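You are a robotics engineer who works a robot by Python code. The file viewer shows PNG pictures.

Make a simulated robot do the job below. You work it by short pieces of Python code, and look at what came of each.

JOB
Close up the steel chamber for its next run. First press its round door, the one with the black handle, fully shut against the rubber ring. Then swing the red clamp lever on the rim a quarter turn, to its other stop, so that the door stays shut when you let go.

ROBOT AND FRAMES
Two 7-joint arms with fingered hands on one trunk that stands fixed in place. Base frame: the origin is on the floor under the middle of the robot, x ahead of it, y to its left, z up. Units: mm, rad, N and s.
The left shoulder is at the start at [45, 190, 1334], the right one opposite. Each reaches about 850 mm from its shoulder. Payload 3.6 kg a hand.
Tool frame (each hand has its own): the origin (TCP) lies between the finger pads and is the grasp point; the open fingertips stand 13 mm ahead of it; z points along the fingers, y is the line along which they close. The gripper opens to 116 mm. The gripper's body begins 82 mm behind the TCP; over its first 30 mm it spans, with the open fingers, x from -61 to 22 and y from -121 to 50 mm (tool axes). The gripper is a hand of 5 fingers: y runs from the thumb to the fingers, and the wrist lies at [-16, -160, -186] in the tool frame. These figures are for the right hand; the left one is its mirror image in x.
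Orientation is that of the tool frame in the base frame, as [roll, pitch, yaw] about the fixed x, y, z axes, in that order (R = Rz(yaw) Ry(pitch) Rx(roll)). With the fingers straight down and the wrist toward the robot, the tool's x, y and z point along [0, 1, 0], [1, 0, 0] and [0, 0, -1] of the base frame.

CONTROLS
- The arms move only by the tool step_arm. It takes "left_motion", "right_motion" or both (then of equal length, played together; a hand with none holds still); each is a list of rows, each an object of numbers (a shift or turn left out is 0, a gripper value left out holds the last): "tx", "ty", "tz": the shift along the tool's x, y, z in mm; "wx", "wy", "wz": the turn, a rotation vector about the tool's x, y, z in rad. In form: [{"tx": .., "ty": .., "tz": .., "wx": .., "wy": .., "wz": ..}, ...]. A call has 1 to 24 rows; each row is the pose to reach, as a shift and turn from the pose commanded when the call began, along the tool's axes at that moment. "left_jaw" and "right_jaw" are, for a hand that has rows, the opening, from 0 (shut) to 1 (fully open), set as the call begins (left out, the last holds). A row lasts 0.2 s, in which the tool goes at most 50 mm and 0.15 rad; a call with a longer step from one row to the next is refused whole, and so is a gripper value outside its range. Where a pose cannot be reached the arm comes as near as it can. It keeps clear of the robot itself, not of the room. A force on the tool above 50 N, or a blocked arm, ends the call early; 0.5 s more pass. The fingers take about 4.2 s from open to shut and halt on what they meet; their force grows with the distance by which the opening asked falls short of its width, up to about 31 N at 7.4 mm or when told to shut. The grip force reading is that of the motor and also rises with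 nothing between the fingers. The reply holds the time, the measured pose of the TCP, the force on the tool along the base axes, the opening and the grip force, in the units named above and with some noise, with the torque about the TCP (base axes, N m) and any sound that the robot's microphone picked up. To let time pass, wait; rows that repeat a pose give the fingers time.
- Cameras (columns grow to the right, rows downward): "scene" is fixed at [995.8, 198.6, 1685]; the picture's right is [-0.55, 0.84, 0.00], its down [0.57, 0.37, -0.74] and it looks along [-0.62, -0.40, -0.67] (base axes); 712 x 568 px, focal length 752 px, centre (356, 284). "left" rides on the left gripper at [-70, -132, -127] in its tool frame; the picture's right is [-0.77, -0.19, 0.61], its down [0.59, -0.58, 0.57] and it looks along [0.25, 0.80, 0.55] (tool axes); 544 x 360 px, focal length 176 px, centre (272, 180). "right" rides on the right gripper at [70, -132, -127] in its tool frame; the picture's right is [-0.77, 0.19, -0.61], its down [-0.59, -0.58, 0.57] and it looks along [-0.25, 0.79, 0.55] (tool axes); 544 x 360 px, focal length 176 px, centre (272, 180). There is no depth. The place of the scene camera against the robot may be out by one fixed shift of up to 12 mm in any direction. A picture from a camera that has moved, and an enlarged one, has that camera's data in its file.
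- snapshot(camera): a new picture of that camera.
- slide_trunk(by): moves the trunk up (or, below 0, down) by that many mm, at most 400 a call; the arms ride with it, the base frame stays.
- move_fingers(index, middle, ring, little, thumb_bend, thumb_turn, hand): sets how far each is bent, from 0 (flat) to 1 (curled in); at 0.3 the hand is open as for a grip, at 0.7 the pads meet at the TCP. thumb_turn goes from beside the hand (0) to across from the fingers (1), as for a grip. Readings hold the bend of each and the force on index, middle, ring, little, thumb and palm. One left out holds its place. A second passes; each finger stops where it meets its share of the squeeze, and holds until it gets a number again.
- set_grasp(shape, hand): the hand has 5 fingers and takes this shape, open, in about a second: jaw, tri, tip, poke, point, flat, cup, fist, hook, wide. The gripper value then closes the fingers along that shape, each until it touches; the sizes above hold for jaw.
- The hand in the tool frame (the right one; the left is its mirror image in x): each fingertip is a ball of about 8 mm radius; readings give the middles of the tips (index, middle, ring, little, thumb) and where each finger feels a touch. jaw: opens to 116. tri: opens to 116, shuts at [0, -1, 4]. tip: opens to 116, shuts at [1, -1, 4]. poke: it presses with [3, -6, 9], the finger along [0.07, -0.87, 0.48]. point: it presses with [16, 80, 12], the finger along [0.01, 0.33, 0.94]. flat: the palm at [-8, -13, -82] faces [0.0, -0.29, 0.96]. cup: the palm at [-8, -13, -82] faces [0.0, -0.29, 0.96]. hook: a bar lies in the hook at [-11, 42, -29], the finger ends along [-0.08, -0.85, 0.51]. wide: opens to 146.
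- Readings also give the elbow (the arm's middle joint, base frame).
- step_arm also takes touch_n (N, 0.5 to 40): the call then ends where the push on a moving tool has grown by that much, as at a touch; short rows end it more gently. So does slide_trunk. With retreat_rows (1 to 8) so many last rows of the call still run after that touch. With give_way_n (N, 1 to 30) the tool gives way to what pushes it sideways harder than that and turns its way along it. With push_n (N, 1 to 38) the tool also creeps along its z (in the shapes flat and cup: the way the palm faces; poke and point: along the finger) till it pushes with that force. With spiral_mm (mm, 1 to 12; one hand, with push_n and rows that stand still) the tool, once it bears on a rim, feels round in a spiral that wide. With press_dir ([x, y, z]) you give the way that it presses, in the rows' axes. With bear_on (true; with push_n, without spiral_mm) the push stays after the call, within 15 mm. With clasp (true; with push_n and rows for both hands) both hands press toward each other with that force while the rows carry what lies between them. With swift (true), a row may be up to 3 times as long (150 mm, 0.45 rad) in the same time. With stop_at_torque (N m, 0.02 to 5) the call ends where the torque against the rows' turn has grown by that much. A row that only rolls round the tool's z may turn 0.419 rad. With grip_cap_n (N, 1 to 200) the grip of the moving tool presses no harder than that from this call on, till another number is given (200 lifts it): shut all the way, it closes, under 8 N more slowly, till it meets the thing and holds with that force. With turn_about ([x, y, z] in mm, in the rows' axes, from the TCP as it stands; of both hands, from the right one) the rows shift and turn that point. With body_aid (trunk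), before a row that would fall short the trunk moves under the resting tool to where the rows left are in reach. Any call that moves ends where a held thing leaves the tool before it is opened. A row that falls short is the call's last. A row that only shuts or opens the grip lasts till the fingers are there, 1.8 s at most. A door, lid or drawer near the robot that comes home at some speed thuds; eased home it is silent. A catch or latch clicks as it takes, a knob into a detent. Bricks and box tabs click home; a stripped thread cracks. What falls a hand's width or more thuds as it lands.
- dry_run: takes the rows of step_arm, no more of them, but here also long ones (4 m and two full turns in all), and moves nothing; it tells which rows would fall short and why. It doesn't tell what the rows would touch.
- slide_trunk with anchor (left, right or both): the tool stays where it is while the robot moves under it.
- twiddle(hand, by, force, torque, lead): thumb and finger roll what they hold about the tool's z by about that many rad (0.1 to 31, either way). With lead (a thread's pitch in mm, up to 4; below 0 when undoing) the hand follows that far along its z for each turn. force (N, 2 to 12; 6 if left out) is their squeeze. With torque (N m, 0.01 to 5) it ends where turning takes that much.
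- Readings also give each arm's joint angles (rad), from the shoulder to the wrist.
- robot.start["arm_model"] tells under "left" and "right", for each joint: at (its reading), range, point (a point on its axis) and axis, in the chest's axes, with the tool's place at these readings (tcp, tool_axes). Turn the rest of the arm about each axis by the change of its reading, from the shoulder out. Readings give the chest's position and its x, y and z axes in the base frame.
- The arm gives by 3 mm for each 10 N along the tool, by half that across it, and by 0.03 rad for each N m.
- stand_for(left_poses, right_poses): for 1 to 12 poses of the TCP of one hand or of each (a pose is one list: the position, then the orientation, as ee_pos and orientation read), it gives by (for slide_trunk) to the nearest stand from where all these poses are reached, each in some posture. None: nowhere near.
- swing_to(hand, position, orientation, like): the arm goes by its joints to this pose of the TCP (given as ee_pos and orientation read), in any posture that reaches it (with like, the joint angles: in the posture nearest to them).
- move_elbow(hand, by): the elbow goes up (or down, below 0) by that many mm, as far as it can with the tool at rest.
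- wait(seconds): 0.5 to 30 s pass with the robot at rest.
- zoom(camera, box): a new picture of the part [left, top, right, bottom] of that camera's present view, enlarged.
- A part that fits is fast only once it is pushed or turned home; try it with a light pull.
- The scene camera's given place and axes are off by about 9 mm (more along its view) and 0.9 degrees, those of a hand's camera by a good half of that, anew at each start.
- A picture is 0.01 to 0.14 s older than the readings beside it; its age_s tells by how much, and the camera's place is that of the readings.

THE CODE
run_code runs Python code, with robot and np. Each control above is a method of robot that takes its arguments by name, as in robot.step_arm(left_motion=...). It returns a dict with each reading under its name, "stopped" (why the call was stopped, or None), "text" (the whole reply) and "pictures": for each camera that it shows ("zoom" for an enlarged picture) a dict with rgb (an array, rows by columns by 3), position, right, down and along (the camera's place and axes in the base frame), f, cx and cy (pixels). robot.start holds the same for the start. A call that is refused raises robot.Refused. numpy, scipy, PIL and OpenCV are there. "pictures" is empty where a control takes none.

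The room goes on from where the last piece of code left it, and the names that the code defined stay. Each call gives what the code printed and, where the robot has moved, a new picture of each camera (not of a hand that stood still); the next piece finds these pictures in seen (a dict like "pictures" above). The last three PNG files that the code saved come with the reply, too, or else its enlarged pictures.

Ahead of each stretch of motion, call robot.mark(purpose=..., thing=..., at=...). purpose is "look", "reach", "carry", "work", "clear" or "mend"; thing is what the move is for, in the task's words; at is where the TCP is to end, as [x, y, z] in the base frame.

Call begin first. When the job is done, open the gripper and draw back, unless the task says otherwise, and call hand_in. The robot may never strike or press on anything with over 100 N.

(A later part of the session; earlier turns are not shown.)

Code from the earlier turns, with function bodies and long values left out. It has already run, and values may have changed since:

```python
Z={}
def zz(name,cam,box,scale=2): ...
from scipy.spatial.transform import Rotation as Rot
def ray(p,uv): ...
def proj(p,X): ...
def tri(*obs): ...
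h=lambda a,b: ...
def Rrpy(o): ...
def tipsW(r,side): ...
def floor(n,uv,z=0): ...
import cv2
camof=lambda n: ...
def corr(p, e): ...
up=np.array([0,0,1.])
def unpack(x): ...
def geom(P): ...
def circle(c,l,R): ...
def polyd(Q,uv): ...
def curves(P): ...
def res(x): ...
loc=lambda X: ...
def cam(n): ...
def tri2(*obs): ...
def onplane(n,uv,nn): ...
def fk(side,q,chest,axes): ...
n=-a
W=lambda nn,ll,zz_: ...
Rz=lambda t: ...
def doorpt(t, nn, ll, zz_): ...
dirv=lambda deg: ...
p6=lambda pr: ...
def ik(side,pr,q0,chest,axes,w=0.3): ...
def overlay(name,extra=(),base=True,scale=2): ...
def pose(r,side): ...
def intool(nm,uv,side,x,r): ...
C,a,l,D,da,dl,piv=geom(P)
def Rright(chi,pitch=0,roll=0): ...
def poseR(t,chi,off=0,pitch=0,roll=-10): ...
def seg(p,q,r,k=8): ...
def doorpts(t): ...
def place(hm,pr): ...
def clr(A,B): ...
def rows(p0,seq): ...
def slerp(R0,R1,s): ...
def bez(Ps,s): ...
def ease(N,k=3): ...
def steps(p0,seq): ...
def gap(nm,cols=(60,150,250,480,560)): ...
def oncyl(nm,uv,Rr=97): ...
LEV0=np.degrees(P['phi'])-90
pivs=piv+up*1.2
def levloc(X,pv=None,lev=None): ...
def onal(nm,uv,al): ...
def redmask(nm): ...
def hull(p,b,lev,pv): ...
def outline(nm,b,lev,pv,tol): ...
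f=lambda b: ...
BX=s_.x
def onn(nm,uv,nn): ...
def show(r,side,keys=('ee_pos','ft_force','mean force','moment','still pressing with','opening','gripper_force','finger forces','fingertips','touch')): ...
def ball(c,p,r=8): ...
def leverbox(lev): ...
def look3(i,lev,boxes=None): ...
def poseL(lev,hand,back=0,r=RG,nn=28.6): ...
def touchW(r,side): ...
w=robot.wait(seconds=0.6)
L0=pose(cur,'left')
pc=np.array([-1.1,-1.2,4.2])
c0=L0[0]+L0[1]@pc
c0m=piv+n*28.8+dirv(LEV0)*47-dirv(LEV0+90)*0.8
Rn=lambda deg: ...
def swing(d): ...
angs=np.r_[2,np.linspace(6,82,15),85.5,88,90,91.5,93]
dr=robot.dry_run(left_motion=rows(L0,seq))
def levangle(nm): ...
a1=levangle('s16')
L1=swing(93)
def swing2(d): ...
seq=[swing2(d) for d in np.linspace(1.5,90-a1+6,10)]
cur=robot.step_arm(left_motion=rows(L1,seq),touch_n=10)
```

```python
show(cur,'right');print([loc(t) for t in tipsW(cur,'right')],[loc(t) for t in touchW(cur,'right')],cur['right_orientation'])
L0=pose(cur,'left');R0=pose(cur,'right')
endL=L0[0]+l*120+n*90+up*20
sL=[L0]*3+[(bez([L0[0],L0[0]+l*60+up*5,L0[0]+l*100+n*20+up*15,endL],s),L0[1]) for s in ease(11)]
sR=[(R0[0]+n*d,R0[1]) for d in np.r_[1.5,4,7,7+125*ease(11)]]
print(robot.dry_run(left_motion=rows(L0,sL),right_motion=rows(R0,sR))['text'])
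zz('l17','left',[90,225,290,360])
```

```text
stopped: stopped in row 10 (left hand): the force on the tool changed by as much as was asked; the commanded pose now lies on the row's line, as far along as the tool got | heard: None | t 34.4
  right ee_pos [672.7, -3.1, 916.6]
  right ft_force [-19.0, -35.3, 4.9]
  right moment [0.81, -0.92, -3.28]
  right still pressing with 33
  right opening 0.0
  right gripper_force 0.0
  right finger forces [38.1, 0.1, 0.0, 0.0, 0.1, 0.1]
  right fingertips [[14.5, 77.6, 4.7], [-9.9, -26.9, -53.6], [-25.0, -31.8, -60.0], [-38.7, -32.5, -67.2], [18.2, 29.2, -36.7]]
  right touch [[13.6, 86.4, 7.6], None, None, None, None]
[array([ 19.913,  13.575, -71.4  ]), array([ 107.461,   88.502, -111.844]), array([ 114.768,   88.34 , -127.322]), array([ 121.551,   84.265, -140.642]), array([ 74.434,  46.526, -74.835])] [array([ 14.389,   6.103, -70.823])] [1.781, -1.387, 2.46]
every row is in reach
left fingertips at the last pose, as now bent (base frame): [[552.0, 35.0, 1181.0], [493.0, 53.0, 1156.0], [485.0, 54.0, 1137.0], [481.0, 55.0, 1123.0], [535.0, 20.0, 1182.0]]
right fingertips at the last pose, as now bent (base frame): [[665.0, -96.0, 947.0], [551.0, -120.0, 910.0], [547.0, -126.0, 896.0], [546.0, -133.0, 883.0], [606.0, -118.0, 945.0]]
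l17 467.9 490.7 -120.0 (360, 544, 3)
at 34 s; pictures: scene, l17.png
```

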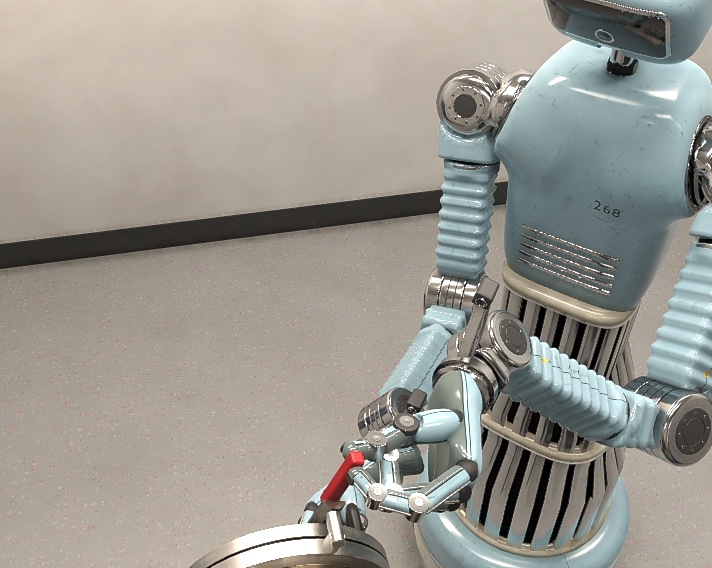

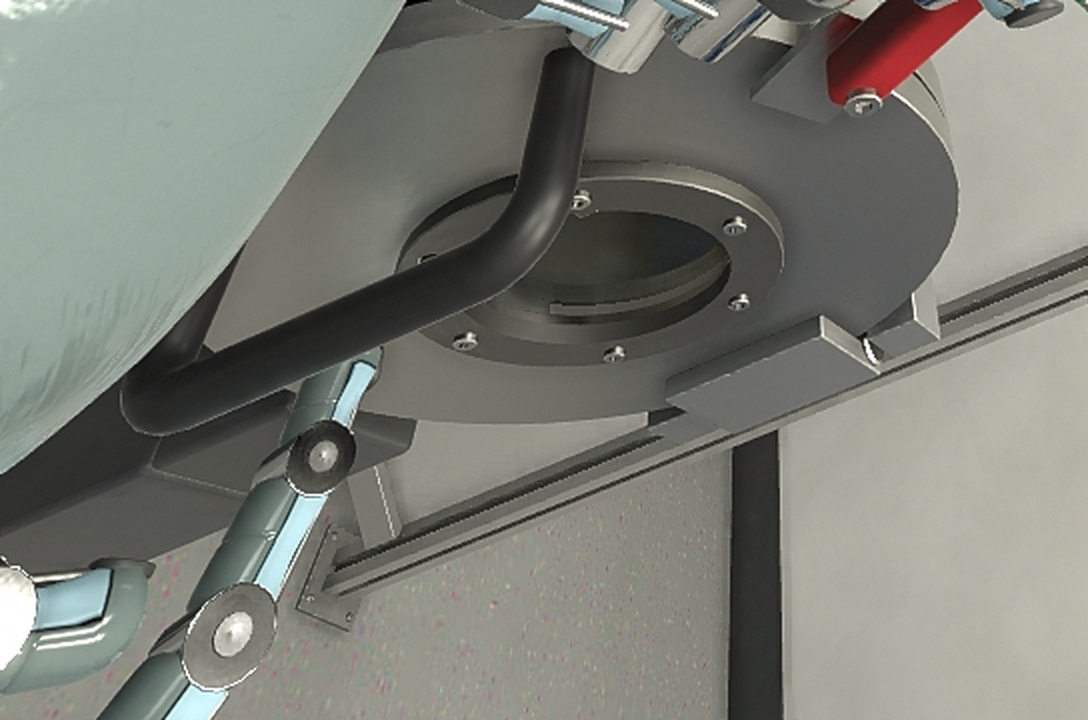

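```python
sL=[L0]+sL; sR=[R0]+sR
robot.mark(purpose='clear',thing='red clamp lever and round door',at=[float(v) for v in endL])
cur=robot.step_arm(left_motion=rows(L0,sL),right_motion=rows(R0,sR),left_jaw=0.75)
print(cur['text'])
zz('s18','scene',[260,420,445,568]);print('lever at',levangle('s18'))
zz('s19','scene',[272,472,392,568],scale=1);print(gap('s9'),gap('s12'),gap('s19'))
```

```text
time_s: 40.1
left_ee_pos: [543.3, 30.2, 1178.2]
left_orientation: [-0.015, 1.316, -0.806]
left_ft_force: [0.0, -0.3, 0.0]
left_moment: [0.01, 0.0, -0.01]
left_opening: 85.9
left_gripper_force: 0.1
left_shape: tip
left_bend: [0.4, 0.93, 0.95, 0.96, 0.4, 0.99]
left_finger forces: [0.1, 0.0, 0.0, 0.0, 0.0, 0.1]
left_fingertips: [[0.0, 50.5, 3.4], [9.0, -21.1, -41.9], [24.6, -25.7, -50.7], [36.5, -27.8, -60.0], [-0.1, -52.3, 4.0]]
left_joint angles: [0.675, 0.22, -0.559, 2.379, -0.693, -1.381, 2.395]
left_elbow: [252.5, 219.9, 891.9]
right_ee_pos: [593.1, -75.5, 919.2]
right_orientation: [2.046, -1.393, 2.327]
right_ft_force: [-0.2, 0.4, 0.1]
right_moment: [-0.01, 0.01, 0.02]
right_opening: 0.0
right_gripper_force: 0.1
right_shape: point
right_bend: [0.23, 1.0, 1.0, 1.0, 1.0, 0.88]
right_finger forces: [0.0, 0.1, 0.0, 0.1, 0.0, 0.0]
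right_fingertips: [[15.8, 77.0, 4.3], [-9.9, -26.9, -53.6], [-25.0, -31.8, -60.0], [-38.7, -32.5, -67.2], [18.2, 29.2, -36.7]]
right_joint angles: [0.168, 0.223, -0.103, 1.857, 0.922, -0.291, 0.749]
right_elbow: [101.7, -256.8, 837.8]
left joints allow a turn about the tool's z of: [4.363, -0.873]
right joints allow a turn about the tool's z of: [2.793, 0.0]
trunk travel left (down, up): [-338.0, 425.0]
chest position: [37.8, -1.1, 1144.8]
chest axes: [[0.992, 0.0002, -0.126], [-0.0002, 1.0, 0.0002], [0.126, -0.0001, 0.992]]
s18 2884.7 369.4 -521.9 (568, 712, 3)
lever at 89.5
s19 4447.2 498.0 -1112.3 (568, 712, 3)
[21, 22, 22, 22, 21] [16, 16, 16, 15, 14] [15, 15, 15, 14, 13]
at 40 s; pictures: scene, right, left, s18.png, s19.png
```

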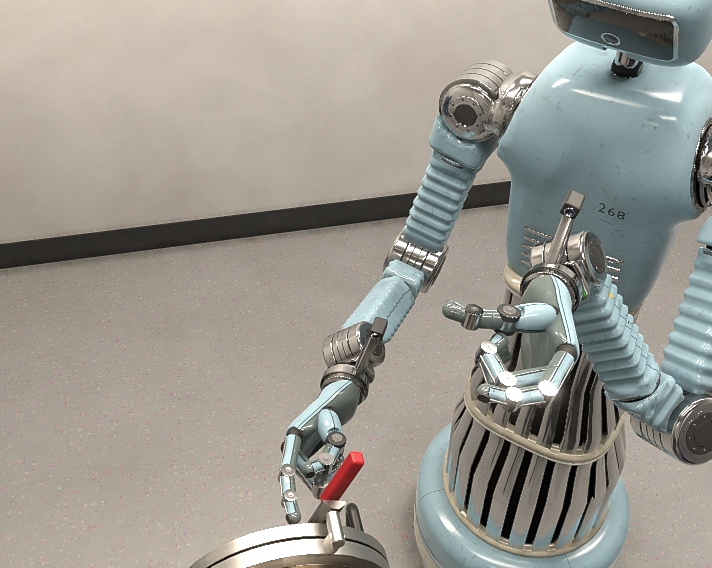

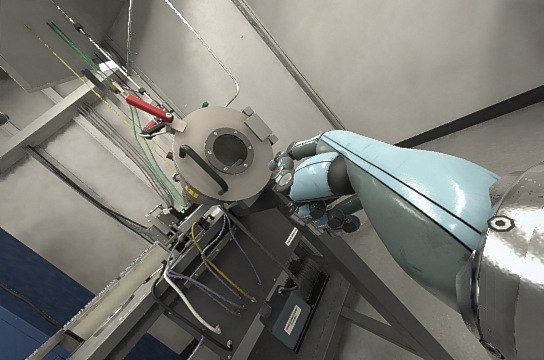

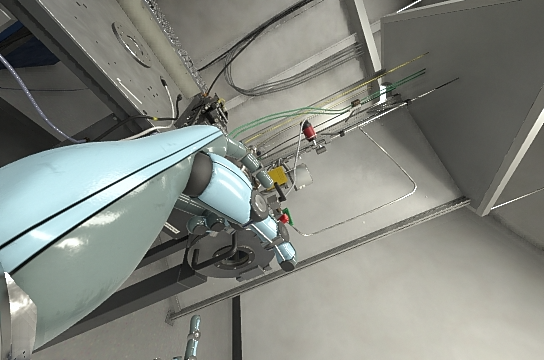

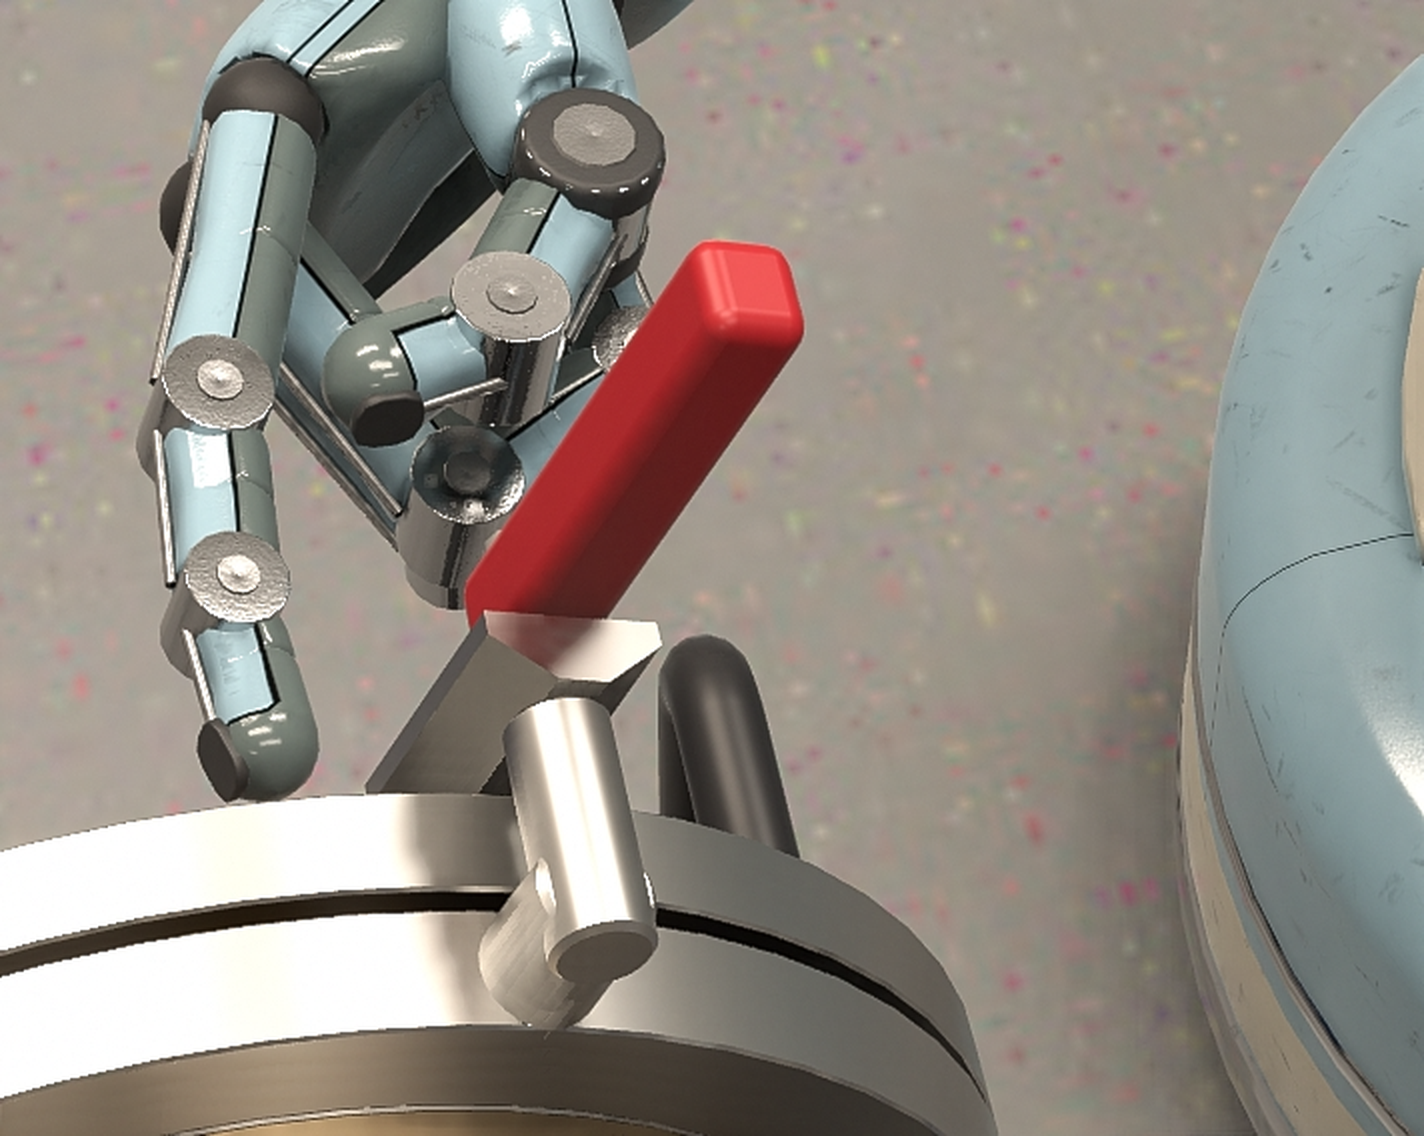

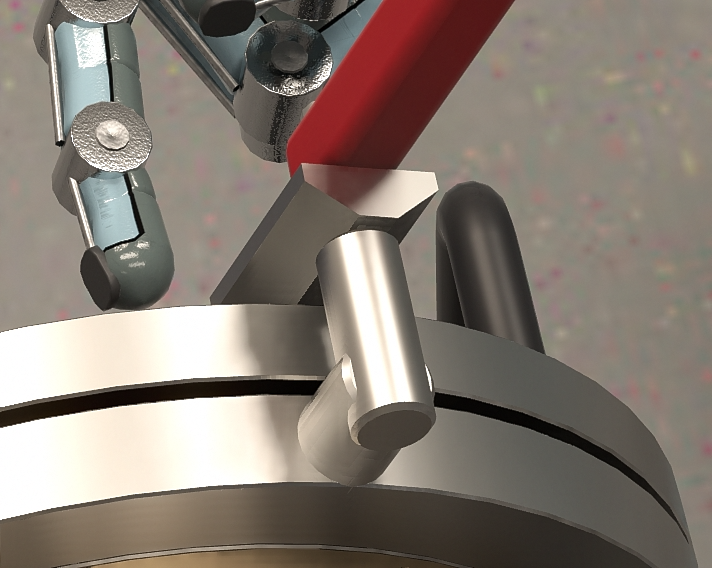

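Request:
hand_in()

```text
Handed in.
```

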